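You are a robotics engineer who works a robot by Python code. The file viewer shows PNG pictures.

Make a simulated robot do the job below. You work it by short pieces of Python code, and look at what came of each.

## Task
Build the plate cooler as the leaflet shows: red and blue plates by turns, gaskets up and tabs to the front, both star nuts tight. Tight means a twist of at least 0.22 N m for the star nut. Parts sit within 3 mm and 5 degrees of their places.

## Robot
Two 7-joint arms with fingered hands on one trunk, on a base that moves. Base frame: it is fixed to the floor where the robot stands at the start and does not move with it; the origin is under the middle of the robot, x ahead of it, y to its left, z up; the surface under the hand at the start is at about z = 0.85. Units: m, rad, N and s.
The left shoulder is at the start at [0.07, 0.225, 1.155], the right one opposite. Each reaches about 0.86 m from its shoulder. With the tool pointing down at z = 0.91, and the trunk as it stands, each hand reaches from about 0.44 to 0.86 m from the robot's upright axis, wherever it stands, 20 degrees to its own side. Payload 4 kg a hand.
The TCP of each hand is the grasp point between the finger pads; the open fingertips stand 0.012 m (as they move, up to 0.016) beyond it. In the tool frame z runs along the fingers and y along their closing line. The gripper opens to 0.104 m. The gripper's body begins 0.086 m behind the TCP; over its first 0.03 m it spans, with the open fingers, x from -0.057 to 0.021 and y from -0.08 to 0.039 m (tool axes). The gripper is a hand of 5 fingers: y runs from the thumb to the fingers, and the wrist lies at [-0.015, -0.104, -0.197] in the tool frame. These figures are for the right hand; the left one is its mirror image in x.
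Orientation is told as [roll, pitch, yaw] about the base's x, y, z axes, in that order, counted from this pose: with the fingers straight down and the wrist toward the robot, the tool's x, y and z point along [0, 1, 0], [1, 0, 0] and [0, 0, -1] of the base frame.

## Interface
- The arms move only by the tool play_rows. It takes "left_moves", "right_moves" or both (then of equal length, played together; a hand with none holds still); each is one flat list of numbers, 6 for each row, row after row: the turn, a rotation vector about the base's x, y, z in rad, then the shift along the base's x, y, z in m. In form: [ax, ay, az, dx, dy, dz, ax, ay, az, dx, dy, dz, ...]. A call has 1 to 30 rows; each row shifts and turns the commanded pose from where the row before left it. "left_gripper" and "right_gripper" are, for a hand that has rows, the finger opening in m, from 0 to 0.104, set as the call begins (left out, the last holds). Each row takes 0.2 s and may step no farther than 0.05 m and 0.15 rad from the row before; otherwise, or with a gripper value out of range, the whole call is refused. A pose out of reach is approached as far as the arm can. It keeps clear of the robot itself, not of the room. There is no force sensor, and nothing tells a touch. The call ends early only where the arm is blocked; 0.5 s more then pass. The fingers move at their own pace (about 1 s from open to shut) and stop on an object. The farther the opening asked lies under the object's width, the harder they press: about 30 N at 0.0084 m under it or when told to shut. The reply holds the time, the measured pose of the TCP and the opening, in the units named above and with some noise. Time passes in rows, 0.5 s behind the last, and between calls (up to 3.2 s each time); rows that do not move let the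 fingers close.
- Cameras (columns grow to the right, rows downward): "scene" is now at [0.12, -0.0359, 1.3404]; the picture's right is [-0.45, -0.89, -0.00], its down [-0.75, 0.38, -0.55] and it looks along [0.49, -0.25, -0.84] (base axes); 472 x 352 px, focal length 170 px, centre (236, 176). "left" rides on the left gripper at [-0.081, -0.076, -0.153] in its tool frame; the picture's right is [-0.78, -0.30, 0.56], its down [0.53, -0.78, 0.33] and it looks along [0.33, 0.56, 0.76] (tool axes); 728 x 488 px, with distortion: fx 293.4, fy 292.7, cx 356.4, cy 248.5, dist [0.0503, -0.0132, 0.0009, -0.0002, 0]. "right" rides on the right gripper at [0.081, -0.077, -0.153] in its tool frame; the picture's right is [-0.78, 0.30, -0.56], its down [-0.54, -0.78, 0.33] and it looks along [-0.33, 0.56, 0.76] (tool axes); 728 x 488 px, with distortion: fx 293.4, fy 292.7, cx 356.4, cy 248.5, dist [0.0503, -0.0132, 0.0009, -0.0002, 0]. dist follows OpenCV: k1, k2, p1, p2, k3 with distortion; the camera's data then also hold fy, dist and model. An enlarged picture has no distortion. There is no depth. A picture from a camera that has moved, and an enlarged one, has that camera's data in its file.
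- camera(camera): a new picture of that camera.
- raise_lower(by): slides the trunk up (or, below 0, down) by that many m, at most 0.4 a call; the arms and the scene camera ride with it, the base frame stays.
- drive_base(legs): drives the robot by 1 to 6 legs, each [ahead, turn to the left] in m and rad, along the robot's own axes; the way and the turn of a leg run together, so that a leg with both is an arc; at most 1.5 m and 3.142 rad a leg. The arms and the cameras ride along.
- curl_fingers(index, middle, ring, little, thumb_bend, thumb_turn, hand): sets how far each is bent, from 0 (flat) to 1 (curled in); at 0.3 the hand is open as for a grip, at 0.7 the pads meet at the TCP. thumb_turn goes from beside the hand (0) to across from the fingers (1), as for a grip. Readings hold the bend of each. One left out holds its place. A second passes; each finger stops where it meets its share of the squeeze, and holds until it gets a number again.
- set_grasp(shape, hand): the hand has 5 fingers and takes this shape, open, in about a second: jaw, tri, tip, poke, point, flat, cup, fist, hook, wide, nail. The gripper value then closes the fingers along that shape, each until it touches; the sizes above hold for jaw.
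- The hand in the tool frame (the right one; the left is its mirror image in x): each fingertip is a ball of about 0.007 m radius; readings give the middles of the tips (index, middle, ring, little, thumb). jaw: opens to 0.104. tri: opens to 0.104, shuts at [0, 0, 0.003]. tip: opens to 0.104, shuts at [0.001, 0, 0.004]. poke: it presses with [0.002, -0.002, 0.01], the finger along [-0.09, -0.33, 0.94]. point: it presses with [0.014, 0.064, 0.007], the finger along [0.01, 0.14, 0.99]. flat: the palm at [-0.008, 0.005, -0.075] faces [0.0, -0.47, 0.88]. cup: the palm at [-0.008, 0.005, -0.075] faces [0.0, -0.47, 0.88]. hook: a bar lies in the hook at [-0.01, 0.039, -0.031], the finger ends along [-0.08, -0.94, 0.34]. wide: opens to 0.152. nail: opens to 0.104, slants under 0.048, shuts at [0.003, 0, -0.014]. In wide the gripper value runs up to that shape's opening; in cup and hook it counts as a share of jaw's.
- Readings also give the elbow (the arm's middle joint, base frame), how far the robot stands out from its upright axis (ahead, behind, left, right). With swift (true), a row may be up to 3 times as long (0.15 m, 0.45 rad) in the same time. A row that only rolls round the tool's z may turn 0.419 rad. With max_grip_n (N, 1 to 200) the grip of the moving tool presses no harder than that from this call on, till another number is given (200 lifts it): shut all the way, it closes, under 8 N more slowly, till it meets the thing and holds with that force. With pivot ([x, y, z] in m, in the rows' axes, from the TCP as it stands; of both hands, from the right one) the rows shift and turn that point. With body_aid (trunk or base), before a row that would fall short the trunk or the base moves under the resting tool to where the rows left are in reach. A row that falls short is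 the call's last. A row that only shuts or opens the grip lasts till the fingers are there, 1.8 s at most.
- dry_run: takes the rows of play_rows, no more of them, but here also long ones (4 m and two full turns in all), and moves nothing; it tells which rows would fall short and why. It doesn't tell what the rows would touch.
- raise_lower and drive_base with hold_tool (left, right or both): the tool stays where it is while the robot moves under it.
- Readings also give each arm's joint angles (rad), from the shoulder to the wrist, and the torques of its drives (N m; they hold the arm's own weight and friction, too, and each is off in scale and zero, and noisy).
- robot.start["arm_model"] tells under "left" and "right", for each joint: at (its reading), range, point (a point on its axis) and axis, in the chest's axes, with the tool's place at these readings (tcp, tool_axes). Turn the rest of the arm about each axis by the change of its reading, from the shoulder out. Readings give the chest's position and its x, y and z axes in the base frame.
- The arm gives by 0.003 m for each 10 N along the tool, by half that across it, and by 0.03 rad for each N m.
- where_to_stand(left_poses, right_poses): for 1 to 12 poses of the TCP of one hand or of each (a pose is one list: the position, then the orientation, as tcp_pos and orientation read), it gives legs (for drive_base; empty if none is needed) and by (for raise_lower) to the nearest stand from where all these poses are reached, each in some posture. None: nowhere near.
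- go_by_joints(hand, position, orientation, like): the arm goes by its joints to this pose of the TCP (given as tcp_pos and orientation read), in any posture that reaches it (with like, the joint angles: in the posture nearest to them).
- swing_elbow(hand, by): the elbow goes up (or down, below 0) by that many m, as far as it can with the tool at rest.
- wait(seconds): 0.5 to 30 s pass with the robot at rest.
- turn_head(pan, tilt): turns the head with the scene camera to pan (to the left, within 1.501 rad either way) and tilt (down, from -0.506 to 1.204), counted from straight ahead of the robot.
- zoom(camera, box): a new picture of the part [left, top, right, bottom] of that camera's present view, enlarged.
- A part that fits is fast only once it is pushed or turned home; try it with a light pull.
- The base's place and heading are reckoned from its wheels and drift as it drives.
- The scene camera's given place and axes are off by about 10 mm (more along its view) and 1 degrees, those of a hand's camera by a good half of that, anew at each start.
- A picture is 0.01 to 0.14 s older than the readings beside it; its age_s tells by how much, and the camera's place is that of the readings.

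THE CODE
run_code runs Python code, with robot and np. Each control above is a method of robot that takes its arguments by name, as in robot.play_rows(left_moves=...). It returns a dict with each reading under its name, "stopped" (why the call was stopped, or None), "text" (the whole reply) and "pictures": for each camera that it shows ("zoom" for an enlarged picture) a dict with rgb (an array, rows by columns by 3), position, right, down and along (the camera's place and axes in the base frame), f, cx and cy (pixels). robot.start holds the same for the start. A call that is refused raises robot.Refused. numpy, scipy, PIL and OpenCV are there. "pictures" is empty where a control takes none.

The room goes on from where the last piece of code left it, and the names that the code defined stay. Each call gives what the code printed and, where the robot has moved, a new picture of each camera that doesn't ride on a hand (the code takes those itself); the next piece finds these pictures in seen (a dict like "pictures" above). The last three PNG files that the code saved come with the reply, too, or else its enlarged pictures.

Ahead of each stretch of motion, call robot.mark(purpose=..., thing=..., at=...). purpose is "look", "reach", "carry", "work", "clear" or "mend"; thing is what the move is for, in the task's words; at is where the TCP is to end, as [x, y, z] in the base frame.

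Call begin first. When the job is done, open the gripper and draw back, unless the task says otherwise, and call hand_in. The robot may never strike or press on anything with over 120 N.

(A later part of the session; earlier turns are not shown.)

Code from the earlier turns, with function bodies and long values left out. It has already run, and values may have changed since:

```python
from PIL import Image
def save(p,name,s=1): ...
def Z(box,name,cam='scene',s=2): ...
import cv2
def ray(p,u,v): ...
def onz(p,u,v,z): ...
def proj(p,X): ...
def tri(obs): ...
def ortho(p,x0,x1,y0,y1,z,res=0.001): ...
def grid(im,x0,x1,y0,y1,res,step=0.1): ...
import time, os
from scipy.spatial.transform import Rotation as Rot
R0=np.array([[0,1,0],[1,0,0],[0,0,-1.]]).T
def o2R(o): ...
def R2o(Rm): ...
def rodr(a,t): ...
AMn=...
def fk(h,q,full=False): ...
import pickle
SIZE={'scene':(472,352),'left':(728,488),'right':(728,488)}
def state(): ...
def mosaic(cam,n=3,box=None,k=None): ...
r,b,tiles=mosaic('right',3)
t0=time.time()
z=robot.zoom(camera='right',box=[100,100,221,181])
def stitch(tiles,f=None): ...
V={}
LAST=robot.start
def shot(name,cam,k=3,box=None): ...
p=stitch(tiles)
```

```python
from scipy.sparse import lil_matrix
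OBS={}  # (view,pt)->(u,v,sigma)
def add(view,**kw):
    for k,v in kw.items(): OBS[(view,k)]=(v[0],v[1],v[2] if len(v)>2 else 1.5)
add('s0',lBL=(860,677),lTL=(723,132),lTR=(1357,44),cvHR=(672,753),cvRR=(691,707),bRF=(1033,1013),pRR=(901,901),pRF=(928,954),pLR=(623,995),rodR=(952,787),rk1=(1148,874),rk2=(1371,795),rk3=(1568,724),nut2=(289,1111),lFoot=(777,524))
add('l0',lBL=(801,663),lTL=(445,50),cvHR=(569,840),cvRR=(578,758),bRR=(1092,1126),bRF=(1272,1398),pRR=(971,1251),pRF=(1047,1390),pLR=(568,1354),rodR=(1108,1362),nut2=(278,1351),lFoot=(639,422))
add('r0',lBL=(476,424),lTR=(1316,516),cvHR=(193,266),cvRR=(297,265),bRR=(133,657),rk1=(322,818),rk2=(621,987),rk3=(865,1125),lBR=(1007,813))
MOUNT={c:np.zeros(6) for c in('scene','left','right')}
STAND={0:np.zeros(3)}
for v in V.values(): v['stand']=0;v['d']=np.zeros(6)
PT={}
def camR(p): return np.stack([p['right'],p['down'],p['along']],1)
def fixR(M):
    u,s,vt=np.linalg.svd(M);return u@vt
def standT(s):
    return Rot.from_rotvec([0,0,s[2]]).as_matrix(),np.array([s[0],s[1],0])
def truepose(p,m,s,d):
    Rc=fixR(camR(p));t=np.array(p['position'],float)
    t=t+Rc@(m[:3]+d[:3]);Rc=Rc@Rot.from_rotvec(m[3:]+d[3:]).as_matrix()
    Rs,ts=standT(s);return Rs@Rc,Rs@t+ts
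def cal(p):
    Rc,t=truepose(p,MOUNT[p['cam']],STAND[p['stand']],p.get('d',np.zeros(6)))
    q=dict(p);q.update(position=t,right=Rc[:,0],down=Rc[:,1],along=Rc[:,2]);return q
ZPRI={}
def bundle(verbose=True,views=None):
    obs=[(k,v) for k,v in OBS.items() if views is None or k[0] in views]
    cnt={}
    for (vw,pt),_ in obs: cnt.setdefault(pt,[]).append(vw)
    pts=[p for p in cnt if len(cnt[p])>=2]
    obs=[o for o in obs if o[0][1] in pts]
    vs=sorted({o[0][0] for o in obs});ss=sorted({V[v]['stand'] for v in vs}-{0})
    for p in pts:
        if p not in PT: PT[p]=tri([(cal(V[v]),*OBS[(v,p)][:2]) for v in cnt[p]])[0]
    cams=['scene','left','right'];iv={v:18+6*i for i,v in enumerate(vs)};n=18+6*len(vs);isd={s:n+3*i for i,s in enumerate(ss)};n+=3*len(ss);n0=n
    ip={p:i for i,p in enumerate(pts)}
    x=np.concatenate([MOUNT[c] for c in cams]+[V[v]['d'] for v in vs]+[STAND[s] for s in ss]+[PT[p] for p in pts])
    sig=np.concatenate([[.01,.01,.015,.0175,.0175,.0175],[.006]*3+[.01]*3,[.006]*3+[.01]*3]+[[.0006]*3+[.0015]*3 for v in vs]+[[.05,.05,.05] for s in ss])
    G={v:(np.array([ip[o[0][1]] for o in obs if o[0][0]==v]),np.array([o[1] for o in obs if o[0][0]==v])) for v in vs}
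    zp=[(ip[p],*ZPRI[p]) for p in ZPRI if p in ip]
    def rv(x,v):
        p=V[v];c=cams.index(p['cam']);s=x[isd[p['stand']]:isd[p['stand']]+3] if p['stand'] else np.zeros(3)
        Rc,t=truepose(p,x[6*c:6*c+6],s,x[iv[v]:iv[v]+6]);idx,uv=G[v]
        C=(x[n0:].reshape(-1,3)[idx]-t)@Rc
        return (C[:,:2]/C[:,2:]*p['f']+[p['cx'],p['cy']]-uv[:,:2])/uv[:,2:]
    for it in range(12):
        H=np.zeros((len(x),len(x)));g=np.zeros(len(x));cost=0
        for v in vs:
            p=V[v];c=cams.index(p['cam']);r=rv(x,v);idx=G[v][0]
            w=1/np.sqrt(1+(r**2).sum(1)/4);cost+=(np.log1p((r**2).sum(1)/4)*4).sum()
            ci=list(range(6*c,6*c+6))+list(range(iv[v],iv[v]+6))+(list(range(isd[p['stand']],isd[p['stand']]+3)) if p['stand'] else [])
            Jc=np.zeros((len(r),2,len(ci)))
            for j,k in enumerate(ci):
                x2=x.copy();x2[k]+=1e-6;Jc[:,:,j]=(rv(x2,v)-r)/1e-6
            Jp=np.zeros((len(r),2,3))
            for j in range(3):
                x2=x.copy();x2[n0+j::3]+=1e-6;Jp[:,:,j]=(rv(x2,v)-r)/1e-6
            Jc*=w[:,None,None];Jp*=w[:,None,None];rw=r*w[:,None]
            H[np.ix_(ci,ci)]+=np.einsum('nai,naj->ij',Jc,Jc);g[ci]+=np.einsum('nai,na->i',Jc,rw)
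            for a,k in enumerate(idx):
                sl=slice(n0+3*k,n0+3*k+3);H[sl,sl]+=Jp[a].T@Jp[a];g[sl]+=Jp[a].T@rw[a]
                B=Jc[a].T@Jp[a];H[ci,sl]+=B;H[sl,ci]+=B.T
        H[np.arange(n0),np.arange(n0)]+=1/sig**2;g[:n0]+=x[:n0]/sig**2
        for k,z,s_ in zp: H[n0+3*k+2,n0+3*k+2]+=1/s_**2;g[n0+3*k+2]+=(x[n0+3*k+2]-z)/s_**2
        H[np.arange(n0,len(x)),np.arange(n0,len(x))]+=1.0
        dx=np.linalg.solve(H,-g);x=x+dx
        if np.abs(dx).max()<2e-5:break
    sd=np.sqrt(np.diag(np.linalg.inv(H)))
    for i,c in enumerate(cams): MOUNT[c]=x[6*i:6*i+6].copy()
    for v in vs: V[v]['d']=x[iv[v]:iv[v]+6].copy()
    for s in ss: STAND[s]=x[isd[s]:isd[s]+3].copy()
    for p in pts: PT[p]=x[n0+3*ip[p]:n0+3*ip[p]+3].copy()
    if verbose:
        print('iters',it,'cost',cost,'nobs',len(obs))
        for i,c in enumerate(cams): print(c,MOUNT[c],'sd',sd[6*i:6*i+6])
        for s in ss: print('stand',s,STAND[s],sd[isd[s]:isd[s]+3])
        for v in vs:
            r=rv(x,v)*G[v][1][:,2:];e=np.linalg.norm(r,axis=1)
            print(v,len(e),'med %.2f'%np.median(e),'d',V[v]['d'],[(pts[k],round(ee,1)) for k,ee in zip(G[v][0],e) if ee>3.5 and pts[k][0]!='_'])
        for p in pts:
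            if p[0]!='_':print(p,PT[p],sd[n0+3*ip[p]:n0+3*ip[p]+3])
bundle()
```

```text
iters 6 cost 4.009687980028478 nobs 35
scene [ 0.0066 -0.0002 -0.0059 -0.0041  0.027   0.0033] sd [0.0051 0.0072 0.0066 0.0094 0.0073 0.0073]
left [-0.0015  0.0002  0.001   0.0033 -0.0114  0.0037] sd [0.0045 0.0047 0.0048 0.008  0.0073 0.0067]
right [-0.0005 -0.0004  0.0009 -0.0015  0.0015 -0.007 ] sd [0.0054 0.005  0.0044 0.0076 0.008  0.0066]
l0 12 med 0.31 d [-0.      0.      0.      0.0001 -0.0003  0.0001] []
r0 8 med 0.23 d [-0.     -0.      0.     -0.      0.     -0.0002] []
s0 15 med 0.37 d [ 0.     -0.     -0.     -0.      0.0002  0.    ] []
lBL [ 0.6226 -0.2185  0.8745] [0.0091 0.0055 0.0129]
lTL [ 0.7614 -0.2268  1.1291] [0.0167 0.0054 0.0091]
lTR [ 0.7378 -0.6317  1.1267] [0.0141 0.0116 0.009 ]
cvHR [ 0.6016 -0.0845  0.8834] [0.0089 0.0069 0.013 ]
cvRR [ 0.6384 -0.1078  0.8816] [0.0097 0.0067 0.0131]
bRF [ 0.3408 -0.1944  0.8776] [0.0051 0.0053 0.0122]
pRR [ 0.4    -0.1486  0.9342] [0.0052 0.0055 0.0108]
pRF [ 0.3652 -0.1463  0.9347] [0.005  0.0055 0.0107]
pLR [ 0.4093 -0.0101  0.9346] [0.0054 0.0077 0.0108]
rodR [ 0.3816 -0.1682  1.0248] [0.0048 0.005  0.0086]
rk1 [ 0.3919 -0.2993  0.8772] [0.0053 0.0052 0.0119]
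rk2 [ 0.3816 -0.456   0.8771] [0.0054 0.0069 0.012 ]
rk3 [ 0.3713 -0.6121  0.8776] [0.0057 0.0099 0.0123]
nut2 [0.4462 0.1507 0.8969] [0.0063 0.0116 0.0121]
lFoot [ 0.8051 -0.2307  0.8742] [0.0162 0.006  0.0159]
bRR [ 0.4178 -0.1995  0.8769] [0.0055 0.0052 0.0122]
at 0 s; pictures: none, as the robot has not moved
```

```python
def ikstep(h,q,p,Rm,iters=40,qref=None,wn=0.0):
    q=np.array(q,float);rng=AMn[h]['rng']
    for i in range(iters):
        pp,RR,pts,axs=fk(h,q,True)
        e=np.concatenate([p-pp,0.3*Rot.from_matrix(Rm@RR.T).as_rotvec()])
        if np.linalg.norm(e)<2e-5 and wn==0:break
        J=np.vstack([np.cross(axs,pp-pts).T,0.3*axs.T])
        act=np.ones(7,bool)
        for _ in range(3):
            Ja=J*act;Jp=Ja.T@np.linalg.inv(Ja@Ja.T+1e-4*np.eye(6));dq=Jp@e
            if wn:
                mid=rng.mean(1);half=(rng[:,1]-rng[:,0])/2;gq=-((q-mid)/half)**5*wn
                dq+=((np.eye(7)-Jp@Ja)@gq)*act
            m=np.abs(dq).max()
            if m>0.3:dq*=0.3/m
            bad=((q+dq<rng[:,0])|(q+dq>rng[:,1]))&act
            if not bad.any():break
            act&=~bad
        q=np.clip(q+dq,rng[:,0],rng[:,1])
    pp,RR=fk(h,q)
    return q,np.linalg.norm(np.concatenate([p-pp,0.3*Rot.from_matrix(Rm@RR.T).as_rotvec()]))
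def tochest(p,Rm,base):
    bx,by,th,cz=base;Rz=Rot.from_rotvec([0,0,-th]).as_matrix()
    return Rz@(np.array(p)-[bx,by,cz]),Rz@Rm
def margin(h,q):
    rng=AMn[h]['rng'];return float(np.minimum(q-rng[:,0],rng[:,1]-q).min())
def ikall(h,p,Rm,base,n=25,seed=0):
    pc,Rc=tochest(p,Rm,base);rs=np.random.RandomState(seed);rng=AMn[h]['rng'];out=[]
    for i in range(n):
        q0=rs.uniform(rng[:,0],rng[:,1])*0.8
        q,e=ikstep(h,q0,pc,Rc,40)
        if e<1e-3:
            q,e=ikstep(h,q,pc,Rc,25,wn=0.6);q,e=ikstep(h,q,pc,Rc,10)
            if e<1e-3 and not any(np.abs(q-o).max()<0.35 for o in out):out.append(q)
    out.sort(key=lambda q:-margin(h,q));return out
def Rzy(z,y):
    z=np.array(z,float);z/=np.linalg.norm(z);y=np.array(y,float);y-=z*(y@z);y/=np.linalg.norm(y);return np.stack([np.cross(y,z),y,z],1)
def show(h,name,p,Rm,base,k=4):
    s=ikall(h,p,Rm,base);print(h,name,len(s))
    for q in s[:k]: print('    ',np.round(q,2),'m %.2f'%margin(h,q),'elbow',np.round(fk(h,q,True)[2][3],2))
B=(-0.2,0,0,1.154)
show('right','place up red',[0.34,-0.025,0.95],Rzy([1,0,0],[0,0,-1]),B)
show('right','place up blue',[0.335,-0.12,1.04],Rzy([1,0,0],[0,0,-1]),B)
show('right','place down blue',[0.335,-0.12,0.95],Rzy([1,0,0],[0,0,1]),B)
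show('right','Ra',[0.345,-0.34,0.95],Rzy([0,0,-1],[0,-1,0]),B)
show('right','Rb',[0.335,-0.5,0.95],Rzy([0,0,-1],[0,-1,0]),B)
show('right','Rc',[0.31,-0.64,0.95],Rzy([0,0,-1],[0,-1,0]),B)
show('right','Rd',[0.54,-0.55,0.95],Rzy([0,0,-1],[1,0,0]),B)
show('right','Ba thumb far',[0.27,-0.27,0.95],Rzy([0,0,-1],[-1,0,0]),B)
show('right','Bb thumb far',[0.255,-0.52,0.95],Rzy([0,0,-1],[-1,0,0]),B)
show('left','Ba thumb far',[0.27,-0.27,0.95],Rzy([0,0,-1],[-1,0,0]),B)
```

```text
right place up red 3
     [ 1.68  0.25 -2.02  2.07 -2.57  1.51  2.05] m 0.30 elbow [ 0.39 -0.29  0.03]
     [ 1.15  0.35 -1.5   2.07  0.25 -1.73 -1.6 ] m 0.27 elbow [ 0.36 -0.32 -0.13]
     [ 0.2  -0.24 -0.61  2.07  2.59  1.53  0.38] m 0.16 elbow [ 0.15 -0.14 -0.31]
right place up blue 4
     [ 1.78  0.65 -1.83  2.32 -2.46  1.5   1.78] m 0.20 elbow [ 0.34 -0.41  0.05]
     [ 1.67  0.67 -1.71  2.32  0.65 -1.56 -1.44] m 0.20 elbow [ 0.34 -0.41  0.02]
     [ 0.35 -0.32 -0.32  2.32  2.7   1.8   0.01] m 0.08 elbow [ 0.2  -0.12 -0.29]
     [-1.14  2.56  1.09  2.32 -2.4   1.37  1.93] m 0.01 elbow [ 0.33 -0.39  0.11]
right place down blue 4
     [ 0.31  0.58 -1.05  1.85 -1.77 -1.18  1.99] m 0.67 elbow [ 0.17 -0.39 -0.27]
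     [ 0.23  0.53 -0.94  1.85  1.3   1.1  -1.13] m 0.67 elbow [ 0.15 -0.38 -0.28]
     [-0.11  0.12 -0.38  1.85  0.63  0.63 -0.72] m 0.52 elbow [ 0.05 -0.26 -0.33]
     [-0.2  -0.38  0.03  1.85  2.6  -0.61 -2.92] m 0.02 elbow [ 0.03 -0.1  -0.3 ]
right Ra 5
     [ 1.91  0.76 -2.07  1.67 -1.78  1.77 -0.74] m 0.23 elbow [ 0.31 -0.44  0.07]
     [ 1.84  0.78 -1.97  1.67  1.31 -1.83  2.39] m 0.18 elbow [ 0.31 -0.44  0.06]
     [ 0.82 -0.32  0.37  1.67 -1.26 -1.88  0.75] m 0.08 elbow [ 0.31 -0.13 -0.2 ]
     [ 0.82 -0.33  0.38  1.67  1.88  1.87 -2.39] m 0.07 elbow [ 0.31 -0.12 -0.2 ]
right Rb 6
     [ 1.78  1.1  -1.89  1.57 -2.06  1.73 -1.14] m 0.28 elbow [ 0.23 -0.51  0.03]
     [ 0.98 -0.14  0.74  1.57  1.93  1.62 -2.63] m 0.26 elbow [ 0.35 -0.19 -0.17]
     [-0.85  2.31  0.41  1.57  1.48 -1.34  2.12] m 0.26 elbow [ 0.25 -0.46  0.14]
     [ 1.   -0.16  0.77  1.57 -1.24 -1.59  0.5 ] m 0.24 elbow [ 0.35 -0.19 -0.16]
right Rc 10
     [ 1.21  0.07  1.1   1.34 -1.29 -1.32  0.33] m 0.47 elbow [ 0.38 -0.26 -0.11]
     [ 1.65  1.28 -1.7   1.34 -2.18  1.57 -1.49] m 0.44 elbow [ 0.18 -0.53  0.01]
     [ 1.48  1.28 -1.47  1.34  0.9  -1.61  1.62] m 0.39 elbow [ 0.18 -0.53 -0.01]
     [-0.78  2.15  0.24  1.34  1.45 -1.18  1.8 ] m 0.37 elbow [ 0.21 -0.5   0.12]
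right Rd 0
right Ba thumb far 6
     [ 1.83  0.72 -2.    1.45 -0.95  1.86  0.68] m 0.15 elbow [ 0.32 -0.43  0.06]
     [ 1.71  0.75 -1.81  1.45  2.11 -1.94 -2.4 ] m 0.07 elbow [ 0.32 -0.43  0.03]
     [ 2.12 -0.38  2.54  1.45 -2.63 -1.56  2.64] m 0.03 elbow [ 0.34 -0.11  0.15]
     [ 2.11 -0.39  2.52  1.45  0.53  1.57 -0.52] m 0.02 elbow [ 0.34 -0.11  0.14]
right Bb thumb far 5
     [ 1.74  0.01  1.88  1.12  0.71  1.69 -1.05] m 0.31 elbow [ 0.4  -0.25  0.05]
     [-0.97  2.4   0.22  1.12 -0.78  1.73 -0.15] m 0.17 elbow [ 0.28 -0.44  0.12]
     [ 1.56 -0.02  1.58  1.12 -2.15 -1.84  1.97] m 0.17 elbow [ 0.4  -0.24 -0.  ]
     [-0.96  2.42  0.18  1.12  2.4  -1.71  2.97] m 0.03 elbow [ 0.29 -0.44  0.13]
left Ba thumb far 0
at 0 s; pictures: none, as the robot has not moved
```

```python
def best(h,p,Rm,base,q0):
    pc,Rc=tochest(p,Rm,base)
    q,e=ikstep(h,q0,pc,Rc,30);q,e=ikstep(h,q,pc,Rc,20,wn=0.6);q,e=ikstep(h,q,pc,Rc,10)
    return q,e
yw=-0.066;Rw=Rot.from_rotvec([0,0,yw]).as_matrix()
T={'pr_lo':([0.34,-0.025,0.93],Rw@Rzy([1,0,0],[0,0,-1]),[1.68,0.25,-2.02,2.07,-2.57,1.51,2.05]),
'pb_hi':([0.335,-0.12,1.05],Rw@Rzy([1,0,0],[0,0,-1]),[1.68,0.25,-2.02,2.07,-2.57,1.51,2.05]),
'Ra':([0.345,-0.34,0.95],Rw@Rzy([0,0,-1],[0,-1,0]),[1.91,0.76,-2.07,1.67,-1.78,1.77,-0.74]),
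'Ra+':([0.345,-0.34,1.08],Rw@Rzy([0,0,-1],[0,-1,0]),[1.91,0.76,-2.07,1.67,-1.78,1.77,-0.74]),
'Rc':([0.31,-0.65,0.95],Rw@Rzy([0,0,-1],[0,-1,0]),[1.65,1.28,-1.7,1.34,-2.18,1.57,-1.49]),
'Rd':([0.54,-0.56,0.95],Rw@Rzy([0,0,-1],[1,0,0]),[1.65,0.8,-1.7,1.0,-2.18,1.2,-2.49]),
'Ba':([0.27,-0.27,0.95],Rw@Rzy([0,0,-1],[-1,0,0]),[1.83,0.72,-2.,1.45,-0.95,1.86,0.68]),
'Ba+':([0.27,-0.27,1.05],Rw@Rzy([0,0,-1],[-1,0,0]),[1.83,0.72,-2.,1.45,-0.95,1.86,0.68]),
'Bb':([0.255,-0.53,0.95],Rw@Rzy([0,0,-1],[-1,0,0]),[1.83,0.9,-2.,1.2,-0.95,1.86,0.2])}
for cz in(1.154,1.25,1.35):
  for bx in(-0.1,-0.15,-0.2):
    for th in(0,-0.25):
        out=[]
        for k,(p,Rm,q0) in T.items():
            q,e=best('right',p,Rm,(bx,0,th,cz),q0);out.append('%s %s'%(k,'%.2f'%margin('right',q) if e<1e-3 else ' -- '))
        print(cz,bx,th,' | '.join(out))
```

```text
1.154 -0.1 0 pr_lo 0.25 | pb_hi  --  | Ra 0.15 | Ra+ 0.03 | Rc 0.36 | Rd  --  | Ba 0.22 | Ba+ 0.08 | Bb  -- 
1.154 -0.1 -0.25 pr_lo 0.27 | pb_hi 0.11 | Ra 0.28 | Ra+ 0.19 | Rc 0.41 | Rd  --  | Ba 0.25 | Ba+ 0.12 | Bb 0.02
1.154 -0.15 0 pr_lo 0.34 | pb_hi 0.07 | Ra 0.19 | Ra+ 0.08 | Rc 0.37 | Rd  --  | Ba 0.19 | Ba+ 0.06 | Bb 0.05
1.154 -0.15 -0.25 pr_lo 0.32 | pb_hi 0.26 | Ra 0.29 | Ra+ 0.20 | Rc 0.46 | Rd  --  | Ba 0.20 | Ba+ 0.07 | Bb 0.01
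1.154 -0.2 0 pr_lo 0.30 | pb_hi 0.22 | Ra 0.22 | Ra+ 0.11 | Rc 0.43 | Rd  --  | Ba 0.16 | Ba+ 0.02 | Bb 0.02
1.154 -0.2 -0.25 pr_lo 0.31 | pb_hi 0.43 | Ra 0.30 | Ra+ 0.20 | Rc 0.52 | Rd  --  | Ba 0.12 | Ba+ 0.00 | Bb 0.02
1.25 -0.1 0 pr_lo 0.13 | pb_hi  --  | Ra 0.23 | Ra+ 0.12 | Rc 0.57 | Rd  --  | Ba 0.33 | Ba+ 0.21 | Bb 0.10
1.25 -0.1 -0.25 pr_lo 0.09 | pb_hi 0.17 | Ra 0.33 | Ra+ 0.26 | Rc 0.56 | Rd  --  | Ba 0.33 | Ba+ 0.25 | Bb 0.15
1.25 -0.15 0 pr_lo 0.10 | pb_hi 0.13 | Ra 0.27 | Ra+ 0.16 | Rc 0.57 | Rd  --  | Ba 0.30 | Ba+ 0.19 | Bb 0.11
1.25 -0.15 -0.25 pr_lo 0.09 | pb_hi 0.22 | Ra 0.35 | Ra+ 0.27 | Rc 0.60 | Rd  --  | Ba 0.28 | Ba+ 0.19 | Bb 0.13
1.25 -0.2 0 pr_lo 0.10 | pb_hi 0.18 | Ra 0.31 | Ra+ 0.19 | Rc 0.60 | Rd  --  | Ba 0.26 | Ba+ 0.15 | Bb 0.11
1.25 -0.2 -0.25 pr_lo 0.10 | pb_hi 0.23 | Ra 0.37 | Ra+ 0.28 | Rc 0.66 | Rd  --  | Ba 0.21 | Ba+ 0.12 | Bb 0.05
1.35 -0.1 0 pr_lo 0.07 | pb_hi 0.01 | Ra 0.34 | Ra+ 0.20 | Rc 0.56 | Rd  --  | Ba 0.43 | Ba+ 0.33 | Bb 0.31
1.35 -0.1 -0.25 pr_lo 0.07 | pb_hi 0.00 | Ra 0.40 | Ra+ 0.32 | Rc 0.58 | Rd  --  | Ba 0.40 | Ba+ 0.33 | Bb 0.27
1.35 -0.15 0 pr_lo 0.00 | pb_hi 0.00 | Ra 0.38 | Ra+ 0.24 | Rc 0.60 | Rd  --  | Ba 0.40 | Ba+ 0.30 | Bb 0.28
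1.35 -0.15 -0.25 pr_lo 0.09 | pb_hi 0.00 | Ra 0.43 | Ra+ 0.33 | Rc 0.66 | Rd  --  | Ba 0.35 | Ba+ 0.28 | Bb 0.23
1.35 -0.2 0 pr_lo 0.01 | pb_hi 0.00 | Ra 0.42 | Ra+ 0.28 | Rc 0.68 | Rd  --  | Ba 0.35 | Ba+ 0.26 | Bb 0.24
1.35 -0.2 -0.25 pr_lo 0.00 | pb_hi 0.00 | Ra 0.46 | Ra+ 0.34 | Rc 0.67 | Rd  --  | Ba 0.26 | Ba+ 0.21 | Bb  --
at 0 s; pictures: none, as the robot has not moved
```

```python
s0=cal(V['s0']);r0=cal(V['r0']);l0=cal(V['l0'])
def vline(a,b):
    (o1,d1),(o2,d2)=ray(*a),ray(*b)
    t=np.linalg.solve(np.stack([d1[:2],-d2[:2]],1),o2[:2]-o1[:2]);return o1[:2]+t[0]*d1[:2]
print('fence far edge',vline((s0,1508,275),(r0,1740,655)),vline((s0,1590,65),(r0,2110,527)))
zt=0.873
print('table rear edge',onz(s0,250,580,zt),onz(s0,760,470,zt),onz(l0,590,335,zt))
print('table front edge',onz(s0,700,1395,zt),onz(s0,1843,908,zt),'right edge',onz(s0,1430,530,zt))
print('posts',onz(s0,160,610,zt))
print('sign',onz(r0,1600,293,1.3))
for n,uv in dict(Ra=(1290,800),Rb=(1540,712),Rc=(1777,680),Rd=(1355,495),Re=(527,538),Rf=(382,432),Ba=(1270,975),Bb=(1662,815),Bc=(736,570),Bd=(422,470),Be=(92,732)).items(): print(n,onz(s0,*uv,zt+0.1))
```

```text
fence far edge [ 0.7416 -0.8636] [ 0.7492 -0.8719]
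table rear edge [0.9098 0.1268 0.873 ] [ 0.879  -0.2451  0.873 ] [ 0.89   -0.2409  0.873 ]
table front edge [0.2427 0.0247 0.873 ] [ 0.188  -0.6512  0.873 ] right edge [ 0.579  -0.6775  0.873 ]
posts [0.9023 0.1854 0.873 ]
sign [ 0.7384 -0.6174  1.3   ]
Ra [ 0.3423 -0.3331  0.973 ]
Rb [ 0.3322 -0.4887  0.973 ]
Rc [ 0.292  -0.6235  0.973 ]
Rd [ 0.5297 -0.5243  0.973 ]
Re [ 0.7118 -0.0554  0.973 ]
Rf [ 0.8621 -0.0009  0.973 ]
Ba [ 0.2641 -0.2637  0.973 ]
Bb [ 0.2514 -0.4907  0.973 ]
Bc [ 0.6299 -0.154   0.973 ]
Bd [ 0.8083 -0.015   0.973 ]
Be [0.6501 0.1747 0.973 ]
at 0 s; pictures: none, as the robot has not moved
```

```python
CURSTAND=0
def upd(r):
    global LAST
    LAST=r
    if r.get('stopped'): print('STOPPED',r['stopped'])
    return r
_shot=shot
def shot(name,cam,k=3,box=None):
    r,b,tiles=mosaic(cam,k,box)
    p=stitch(tiles);p['cam']=cam;p['st']={k_:v for k_,v in LAST.items() if k_ not in('pictures','text','arm_model')};p['name']=name;p['stand']=CURSTAND;p['d']=np.zeros(6)
    V[name]=p
    return p
def drive(legs,**kw):
    global CURSTAND
    r=upd(robot.drive_base(legs=legs,**kw));n=max(STAND)+1;STAND[n]=STAND[CURSTAND].copy();CURSTAND=n
    print('base',r['robot x, y, heading']);return r
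robot.mark(purpose='reach',thing='red plate 1',at=[0.345,-0.335,0.96])
r=drive([[-0.16,-0.25]])
r=upd(robot.raise_lower(by=0.04))
print(r['text'])
```

```text
base [-0.1574, 0.0184, -0.254]
time_s: 3.1
left_tcp_pos: [0.3038, -0.2, 1.1802]
left_orientation: [0.001, 0.002, -0.251]
left_finger_gap: 0.1037
left_shape: jaw
left_bend: [0.3, 0.3, 0.3, 0.3, 0.3, 0.97]
left_fingertips: [[-0.0055, 0.0584, 0.0031], [0.0108, 0.059, 0.0036], [0.0276, 0.06, -0.0002], [0.0432, 0.0574, -0.0194], [0.0003, -0.059, 0.0024]]
left_joint angles: [1.644, -0.058, -1.066, 1.555, 0.92, -2.011, 1.311]
left_joint torques: [13.56, 0.26, 8.14, -0.09, -0.52, 0.11, -0.01]
left_elbow: [0.2762, 0.1002, 1.2292]
right_tcp_pos: [0.0794, -0.5445, 1.2888]
right_orientation: [0.002, 0.002, -0.25]
right_finger_gap: 0.1037
right_shape: jaw
right_bend: [0.3, 0.3, 0.3, 0.3, 0.3, 0.97]
right_fingertips: [[0.0066, 0.0577, 0.0027], [-0.0102, 0.0586, 0.0039], [-0.028, 0.0592, -0.0003], [-0.0431, 0.0572, -0.0193], [0.0003, -0.0594, 0.0014]]
right_joint angles: [0.218, 1.682, 0.696, 1.723, 1.717, -1.817, 0.23]
right_joint torques: [5.14, 14.55, 5.32, -2.17, -0.16, 0.66, -0.02]
right_elbow: [-0.2218, -0.5326, 1.2451]
trunk travel left (down, up): [-0.69, 0.25]
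robot x, y, heading: [-0.1573, 0.0184, -0.254]
stands out: [0.576, 0.27, 0.308, 0.613]
chest position: [-0.1561, 0.0192, 1.1951]
chest axes: [[0.9685, -0.2491, -0.0006], [0.2491, 0.9685, 0.0004], [0.0005, -0.0006, 1.0]]
head pan, tilt: [-0.471, 0.995]
at 3 s; pictures: scene
```

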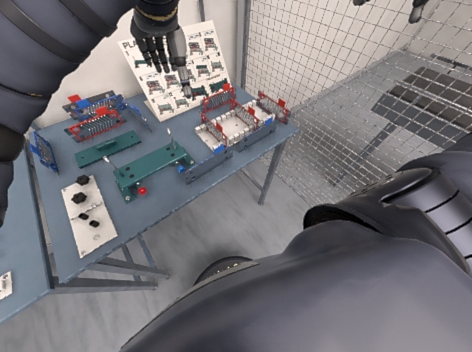

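```python
shot('l1','left',3,[200,0,728,488]);shot('r1','right',3,[0,0,420,330]);shot('s1','scene',6,[20,15,310,265])
for n in('r1','l1','s1'): save(V[n],n+'.png');print(V[n]['rgb'].shape)
```

```text
(981, 1251, 3)
(1447, 1567, 3)
(1499, 1739, 3)
at 3 s; pictures: r1.png, l1.png, s1.png
```

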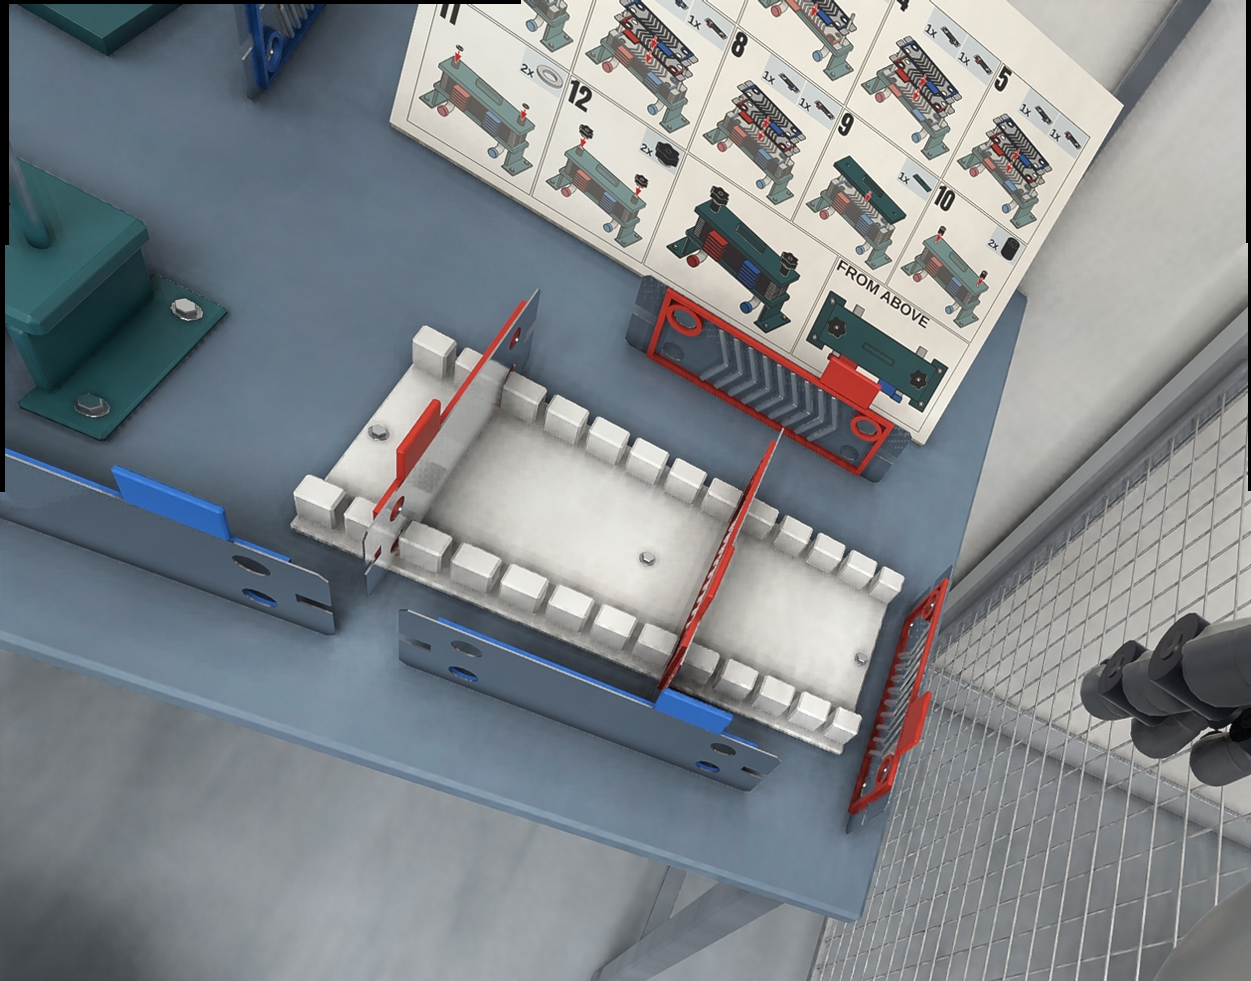

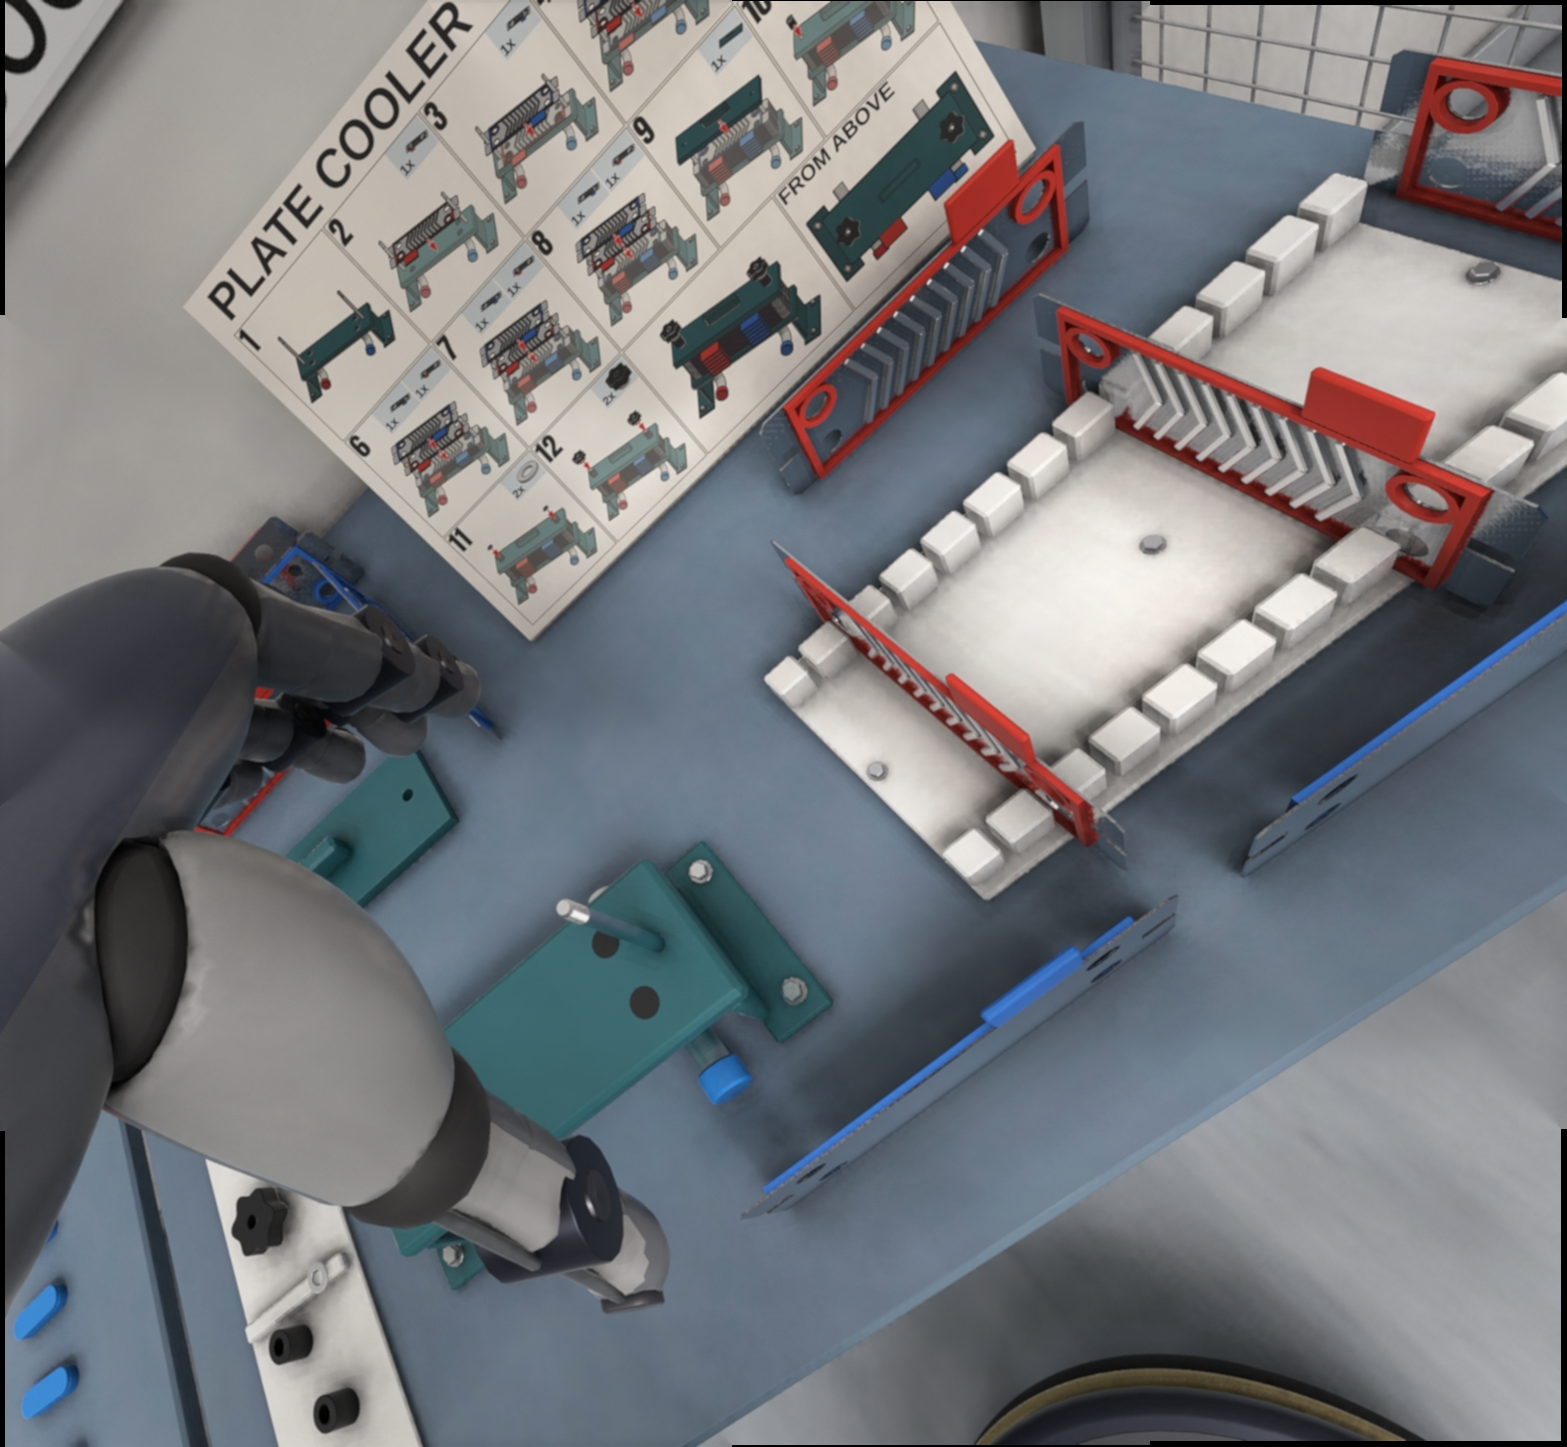

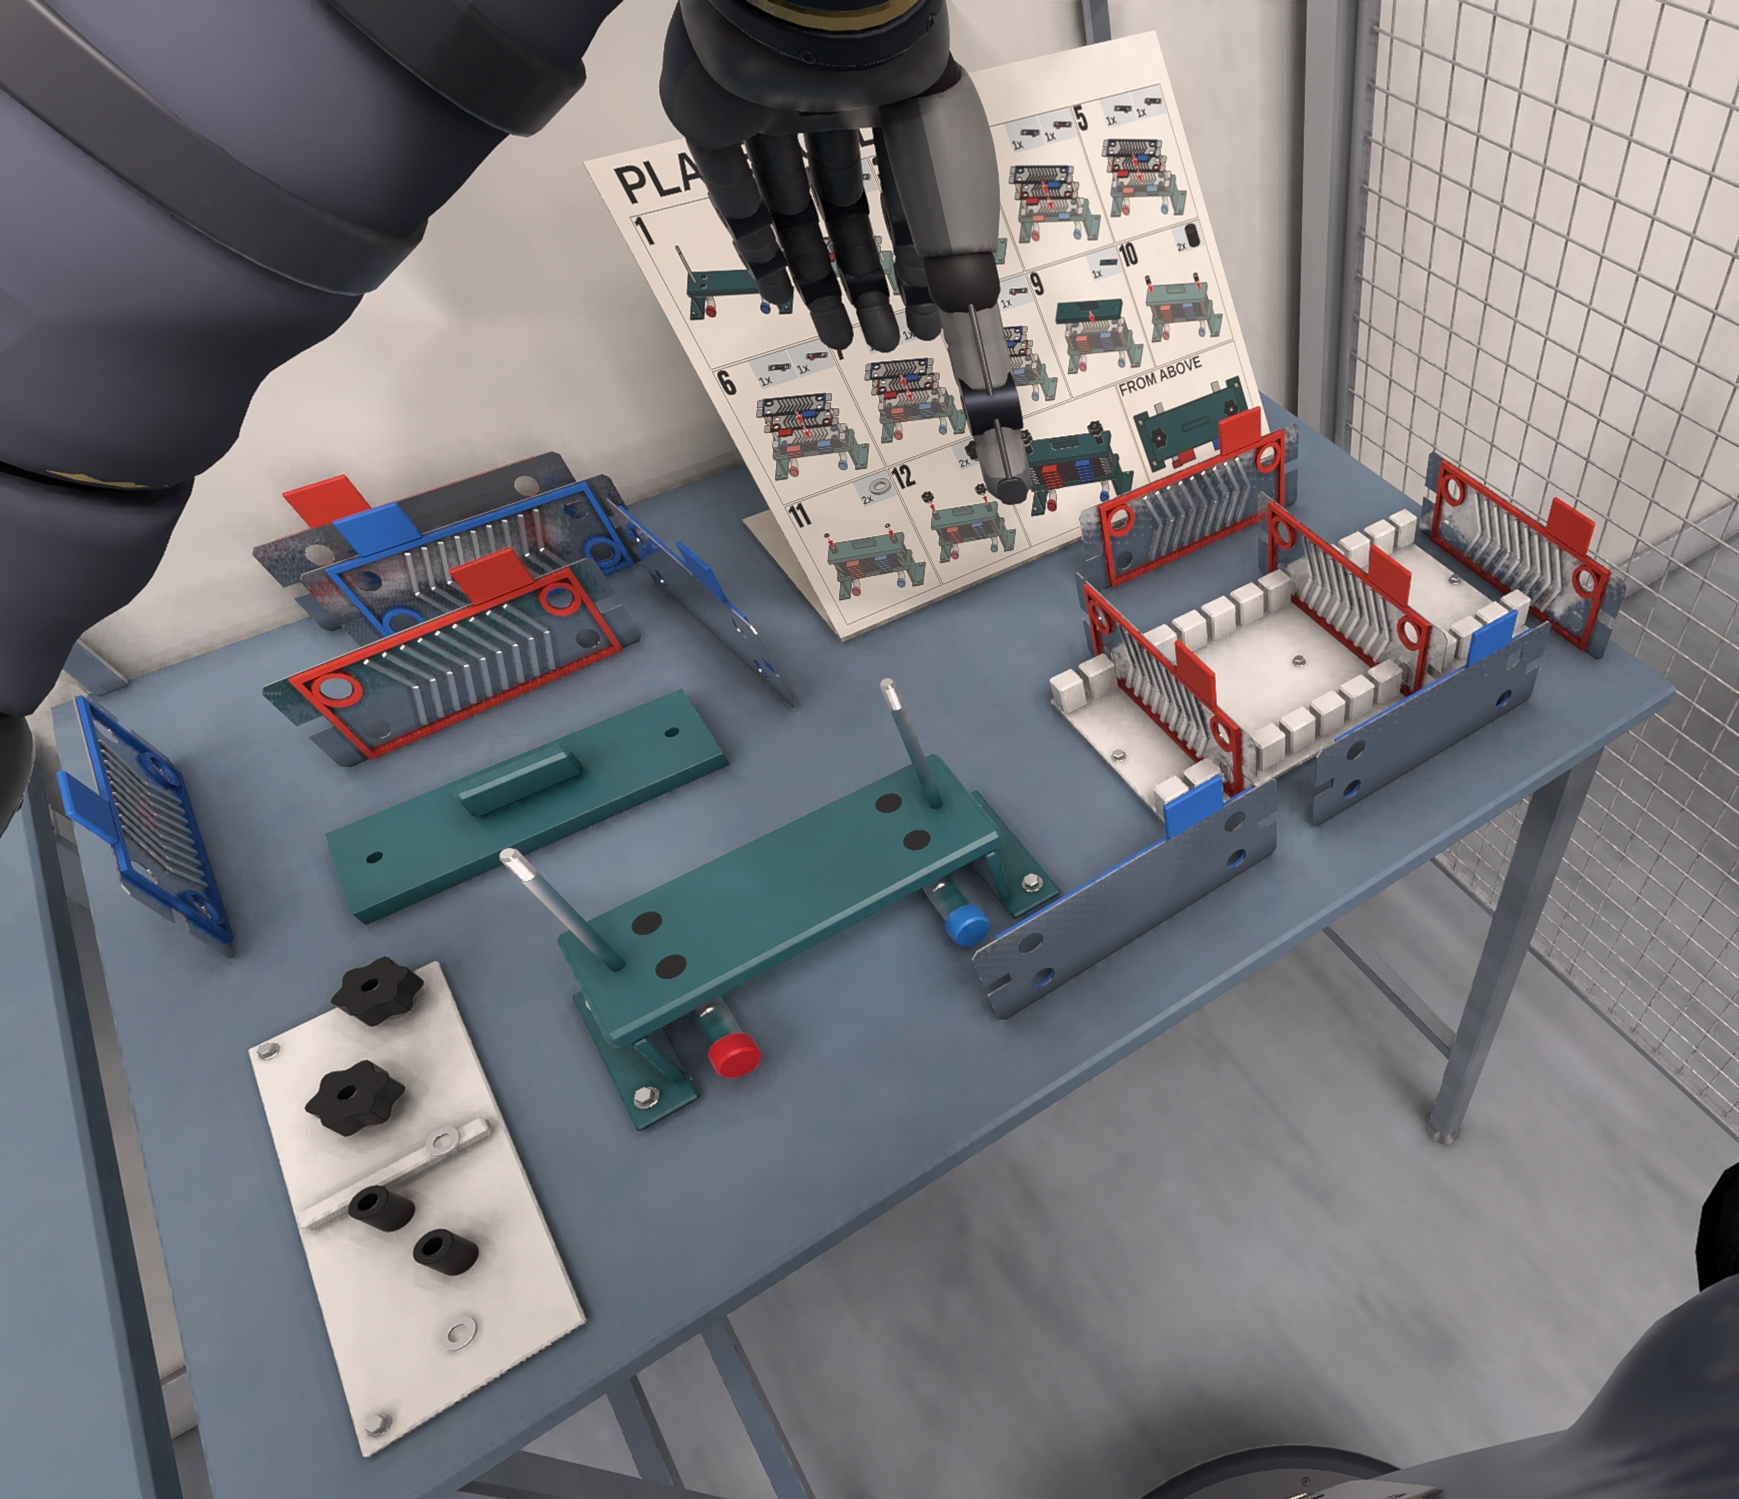

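```python
add('r1',lBL=(390,123),lTR=(1123,103),lBR=(922,443),bRR=(186,308),bRF=(91,404),rk1=(378,431),rk2=(647,557),rk3=(862,658))
add('l1',lBL=(529,640),lTL=(183,306),cvHR=(407,795),cvRR=(417,753),bRR=(700,870),bRF=(795,991),pRF=(645,1002),rodR=(564,908),rk1=(877,770),rk2=(1154,543),rk3=(1484,271),nut2=(251,1222),bLF=(453,1255))
add('s1',lBL=(840,637),lTL=(583,160),lTR=(1156,30),cvHR=(672,732),cvHL=(374,857),cvRR=(682,689),bRF=(1032,882),bLF=(646,1096),pRR=(888,803),pRF=(916,839),pLR=(647,923),pLF=(670,966),rodR=(886,683),rodL=(507,855),rk1=(1119,754),rk2=(1299,660),rk3=(1455,578),nut2=(346,1093),nut1=(369,986),lFoot=(743,517),tr1=(267,1049),tr2=(377,1423))
add('s0',cvHL=(360,839),bLF=(580,1185),pLF=(641,1056),rodL=(510,927),nut1=(330,991),tr1=(220,1034),tr2=(243,1521))
bundle(False)
LM={}  # name->(refview,normal,half size m)
def gray(p):
    if 'g' not in p: p['g']=cv2.cvtColor(p['rgb'],cv2.COLOR_RGB2GRAY).astype(np.float32)
    return p['g']
def basis(n):
    n=np.array(n,float);a=np.cross(n,[0,1,0]) if abs(n[1])<0.9 else np.cross(n,[1,0,0]);a/=np.linalg.norm(a);return a,np.cross(n,a)
def onplane(p,u,v,X0,n):
    o,d=ray(p,u,v);return o+d*((X0-o)@n)/(d@n)
def patch(p,X,n,half,res,g=None):
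    a,b=basis(n);k=int(round(half/res));s=np.arange(-k,k+1)*res
    P=X+s[None,:,None]*a+s[:,None,None]*b
    if ((P.reshape(-1,3)-p['position'])@p['along']).min()<0.03:return None
    uv=proj(p,P.reshape(-1,3)).astype(np.float32).reshape(len(s),len(s),2)
    c=uv[k,k];H,W=p['rgb'].shape[:2]
    if not(12<c[0]<W-12 and 12<c[1]<H-12):return None
    return cv2.remap(gray(p) if g is None else g,uv[...,0],uv[...,1],cv2.INTER_LINEAR,borderMode=cv2.BORDER_REPLICATE)
def automatch(name,search=0.01,thr=0.8,only=None,sig=1.0):
    gray(V[name]);p=cal(V[name]);cnt=0;refs={}
    for k,(rv_,n,half) in LM.items():
        if rv_==name or (only and not only(k)):continue
        if rv_ not in refs: gray(V[rv_]);refs[rv_]=cal(V[rv_])
        q=refs[rv_];X=onplane(q,*OBS[(rv_,k)][:2],PT[k],n)
        dvec=p['position']-X
        if dvec@n/np.linalg.norm(dvec)<0.2:continue
        res=0.0004
        T_=patch(q,X,n,half,res);I=patch(p,X,n,half+search,res)
        OBS.pop((name,k),None) if k[0]=='_' else None
        if T_ is None or I is None:continue
        T_=cv2.GaussianBlur(T_,(0,0),1.2);I=cv2.GaussianBlur(I,(0,0),1.2)
        m=cv2.matchTemplate(I,T_,cv2.TM_CCOEFF_NORMED);_,mx,_,(j,i)=cv2.minMaxLoc(m)
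        if mx<thr or min(i,j)==0 or i==m.shape[0]-1 or j==m.shape[1]-1:continue
        dj=0.5*(m[i,j-1]-m[i,j+1])/(m[i,j-1]-2*m[i,j]+m[i,j+1]);di=0.5*(m[i-1,j]-m[i+1,j])/(m[i-1,j]-2*m[i,j]+m[i+1,j])
        a,b=basis(n);c=(m.shape[0]-1)/2
        uv=proj(p,X+(j+dj-c)*res*a+(i+di-c)*res*b)[0];OBS[(name,k)]=(uv[0],uv[1],sig);cnt+=1
    return cnt
nl=np.cross(PT['lBR']-PT['lBL'],PT['lTL']-PT['lBL']);nl/=np.linalg.norm(nl);nl*=np.sign(nl[2]);print(nl)
r0=cal(V['r0']);mask=np.zeros(r0['rgb'].shape[:2],np.uint8)
cv2.fillPoly(mask,[np.array([[500,420],[715,25],[790,25],[1285,520],[1170,590],[1060,680],[1000,780],[720,600]])],255)
cs=cv2.goodFeaturesToTrack(gray(V['r0']),70,0.02,42,mask=mask,blockSize=9)[:,0]
for i,c in enumerate(cs):
    k='_L%d'%i;OBS[('r0',k)]=(float(c[0]),float(c[1]),1.0);PT[k]=onplane(r0,c[0],c[1],PT['lBL'],nl);LM[k]=('r0',nl,0.012)
for k in('pRR','pRF','pLR','pLF'):LM[k]=('s0',np.array([0,0,1.]),0.011)
for k in('cvHL','cvHR'):LM[k]=('s0',np.array([0,0,1.]),0.008)
for v in V: print(v,automatch(v,0.006))
bundle()
```

```text
[-0.8641  0.0519  0.5007]
r0 1
l0 33
s0 69
l1 61
r1 48
s1 51
iters 3 cost 39.44156690050575 nobs 406
scene [ 0.0044  0.0039 -0.0088 -0.005   0.0299  0.    ] sd [0.0047 0.006  0.0053 0.0045 0.0048 0.0058]
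left [-0.0015  0.0006  0.0027  0.0051 -0.0107  0.0038] sd [0.0043 0.0041 0.0045 0.0052 0.0041 0.0058]
right [ 0.0022 -0.0001  0.0004 -0.0048  0.0019 -0.0105] sd [0.0047 0.0044 0.0042 0.0046 0.0051 0.0054]
stand 1 [ 0.0034  0.0004 -0.0004] [0.0044 0.0021 0.0014]
l0 41 med 0.09 d [ 0.     -0.0001  0.0002 -0.0009 -0.0011 -0.0005] []
l1 72 med 0.13 d [-0.      0.0001 -0.0002  0.001   0.0008  0.0006] [('cvRR', np.float64(16.8))]
r0 79 med 0.07 d [ 0.0002 -0.0001 -0.0003  0.0001  0.0005  0.001 ] []
r1 56 med 0.08 d [-0.0002  0.0001  0.0003 -0.0002 -0.0004 -0.0012] []
s0 91 med 0.10 d [ 0.0001  0.0001 -0.0001 -0.0007  0.0002  0.0004] []
s1 67 med 0.08 d [-0.     -0.0001  0.0001  0.0007  0.0001 -0.0004] []
lBL [ 0.6277 -0.2186  0.8653] [0.0076 0.0051 0.0092]
lTL [ 0.7754 -0.2281  1.1215] [0.0097 0.0051 0.0055]
lTR [ 0.7466 -0.6395  1.1225] [0.0095 0.0083 0.0062]
cvHR [ 0.6074 -0.0817  0.8725] [0.0073 0.0061 0.0089]
cvRR [ 0.6442 -0.1056  0.8712] [0.0079 0.006  0.0089]
bRF [ 0.3404 -0.1941  0.8684] [0.0044 0.0048 0.0094]
pRR [ 0.4008 -0.1471  0.9259] [0.0047 0.0051 0.0084]
pRF [ 0.3655 -0.145   0.9256] [0.0045 0.0051 0.0084]
pLR [ 0.4103 -0.006   0.9256] [0.005  0.0067 0.0082]
rodR [ 0.3819 -0.1674  1.0183] [0.0044 0.0047 0.007 ]
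rk1 [ 0.3924 -0.301   0.8693] [0.0047 0.0045 0.0095]
rk2 [ 0.3818 -0.4604  0.8696] [0.0048 0.0054 0.0097]
rk3 [ 0.3715 -0.6201  0.8697] [0.0051 0.0075 0.01  ]
nut2 [0.4479 0.1591 0.8858] [0.0058 0.0093 0.0088]
lFoot [ 0.8139 -0.2313  0.8645] [0.011  0.0056 0.0093]
bRR [ 0.4189 -0.1994  0.869 ] [0.0049 0.0048 0.0093]
lBR [ 0.6019 -0.6304  0.8656] [0.0084 0.008  0.0109]
bLF [0.356  0.0476 0.8687] [0.0049 0.0076 0.0094]
cvHL [0.6225 0.1026 0.8719] [0.0114 0.0088 0.011 ]
pLF [ 0.3752 -0.0037  0.9253] [0.0056 0.0068 0.0092]
rodL [0.3949 0.0172 1.0169] [0.0061 0.0069 0.008 ]
nut1 [0.5101 0.1301 0.8851] [0.0087 0.0092 0.0106]
tr1 [0.5255 0.1919 0.8653] [0.009  0.0103 0.0108]
tr2 [0.2791 0.208  0.8668] [0.0055 0.0102 0.0098]
at 3 s; pictures: none, as the robot has not moved
```

```python
CAMT={}
for h,vn in(('left','l0'),('right','r0')):
    p=V[vn];Rc=fixR(camR(p));CAMT[h]=(R0.T@Rc,np.array([-0.081,-0.076,-0.153]) if h=='left' else np.array([0.081,-0.077,-0.153]))
def simcam(h,p,Rm):
    Rc=Rm@CAMT[h][0];return dict(position=np.array(p)+Rm@CAMT[h][1],right=Rc[:,0],down=Rc[:,1],along=Rc[:,2],f=293.4,cx=356.4,cy=248.5)
l1=V['l1']
polyL=np.array([[-900,1500],[-900,700],[0,620],[160,545],[240,545],[490,650],[490,720],[380,800],[330,850],[500,1050],[680,1220],[680,1330],[560,1330],[100,1130],[0,1330],[-100,1500]],float)
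polyL=(polyL-[l1['cx'],l1['cy']])/l1['f']*293.4+[356.4,248.5]
def visible(h,c,X,m=15):
    uv=proj(c,X);ok=(uv[:,0]>m)&(uv[:,0]<728-m)&(uv[:,1]>m)&(uv[:,1]<488-m)&((X-c['position'])@c['along']>0)
    poly=polyL.copy()
    if h=='right':poly[:,0]=2*356.4-poly[:,0]
    return ok&np.array([cv2.pointPolygonTest(poly.astype(np.float32),(float(u),float(v)),True)<-m/2 for u,v in uv])
def curbase():
    c=LAST['chest position'];return (c[0],c[1],LAST['robot x, y, heading'][2],c[2])
def handpts(h,open_=True):
    P=[[x,y,z] for x in(-0.058,0.024) for y in((-0.068,0.074) if open_ else (-0.035,0.045)) for z in(0.011,-0.06)]+[[x,y,-0.1] for x in(-0.058,0.024) for y in(-0.08,0.04)]+[[0.1,-0.077,-0.153],[0.081,-0.1,-0.153],[-0.015,-0.15,-0.16],[-0.06,-0.104,-0.197]]
    P=np.array(P)
    if h=='left':P[:,0]*=-1
    return P
X=np.array([[x,y,z] for x in(0.33,0.43) for y in(-0.19,0.04) for z in(0.93,1.05)])
rs=np.random.RandomState(1);res=[];q0=np.array(LAST['left_joint angles'])
for i in range(60000):
    o=rs.uniform([-0.6,-1.0,-1.7],[0.6,0.5,0.0]);Rm=o2R(o);cp=rs.uniform([0.3,0.08,1.1],[0.45,0.25,1.3]);p=cp-Rm@CAMT['left'][1]
    HP=p+handpts('left')@Rm.T
    if HP[:,2].min()<1.02 or HP[:,1].min()<0.075:continue
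    c=simcam('left',p,Rm)
    if not visible('left',c,X).all():continue
    q,e=best('left',p,Rm,curbase(),q0)
    if e>1e-3:continue
    res.append((np.linalg.norm(cp-[0.39,-0.07,1.02])+abs(cp[0]-0.39)*0.5-0.2*min(margin('left',q),0.3),p,o,cp,q))
    if len(res)>150:break
res.sort(key=lambda r:r[0]);print(i,len(res))
for r_ in res[:10]:print(round(r_[0],3),np.round(r_[1],3),np.round(r_[2],2),np.round(r_[3],3),np.round(r_[4],2))
```

```text
30469 151
0.293 [0.369 0.127 1.088] [-0.46  0.26 -0.28] [0.339 0.13  1.275] [ 1.31  1.2  -0.98  1.99  1.61 -1.36  0.95]
0.295 [0.425 0.152 1.095] [-0.34  0.13 -0.56] [0.367 0.158 1.275] [ 1.36  1.12 -1.    1.74  1.66 -1.37  0.42]
0.297 [0.41  0.151 1.075] [-0.42  0.14 -0.84] [0.368 0.181 1.257] [ 1.27  1.08 -0.96  1.63  1.84 -1.42  0.1 ]
0.297 [0.415 0.143 1.093] [-0.26  0.07 -0.6 ] [0.34  0.147 1.267] [ 1.33  1.14 -0.98  1.84  1.6  -1.34  0.42]
0.3 [0.475 0.151 1.063] [-0.15 -0.31 -1.03] [0.363 0.227 1.196] [ 0.88  1.03 -0.53  1.61  1.76 -1.17 -0.42]
0.3 [0.43  0.117 1.105] [-0.56  0.39 -0.22] [0.427 0.13  1.294] [ 1.45  1.05 -1.1   1.66  1.71 -1.42  0.92]
0.3 [0.466 0.161 1.067] [-0.39 -0.15 -0.78] [0.382 0.22  1.226] [ 0.95  1.06 -0.59  1.59  1.74 -1.24 -0.08]
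0.303 [0.432 0.161 1.088] [-0.41  0.14 -0.92] [0.39  0.193 1.27 ] [ 1.39  1.04 -1.05  1.48  1.89 -1.49 -0.04]
0.305 [0.454 0.157 1.077] [-0.42  0.06 -0.89] [0.403 0.201 1.254] [ 1.27  1.01 -0.91  1.44  1.85 -1.43 -0.09]
0.306 [0.461 0.157 1.061] [-0.38 -0.01 -1.08] [0.408 0.217 1.232] [ 1.24  0.96 -0.91  1.34  1.9  -1.47 -0.36]
at 3 s; pictures: none, as the robot has not moved
```

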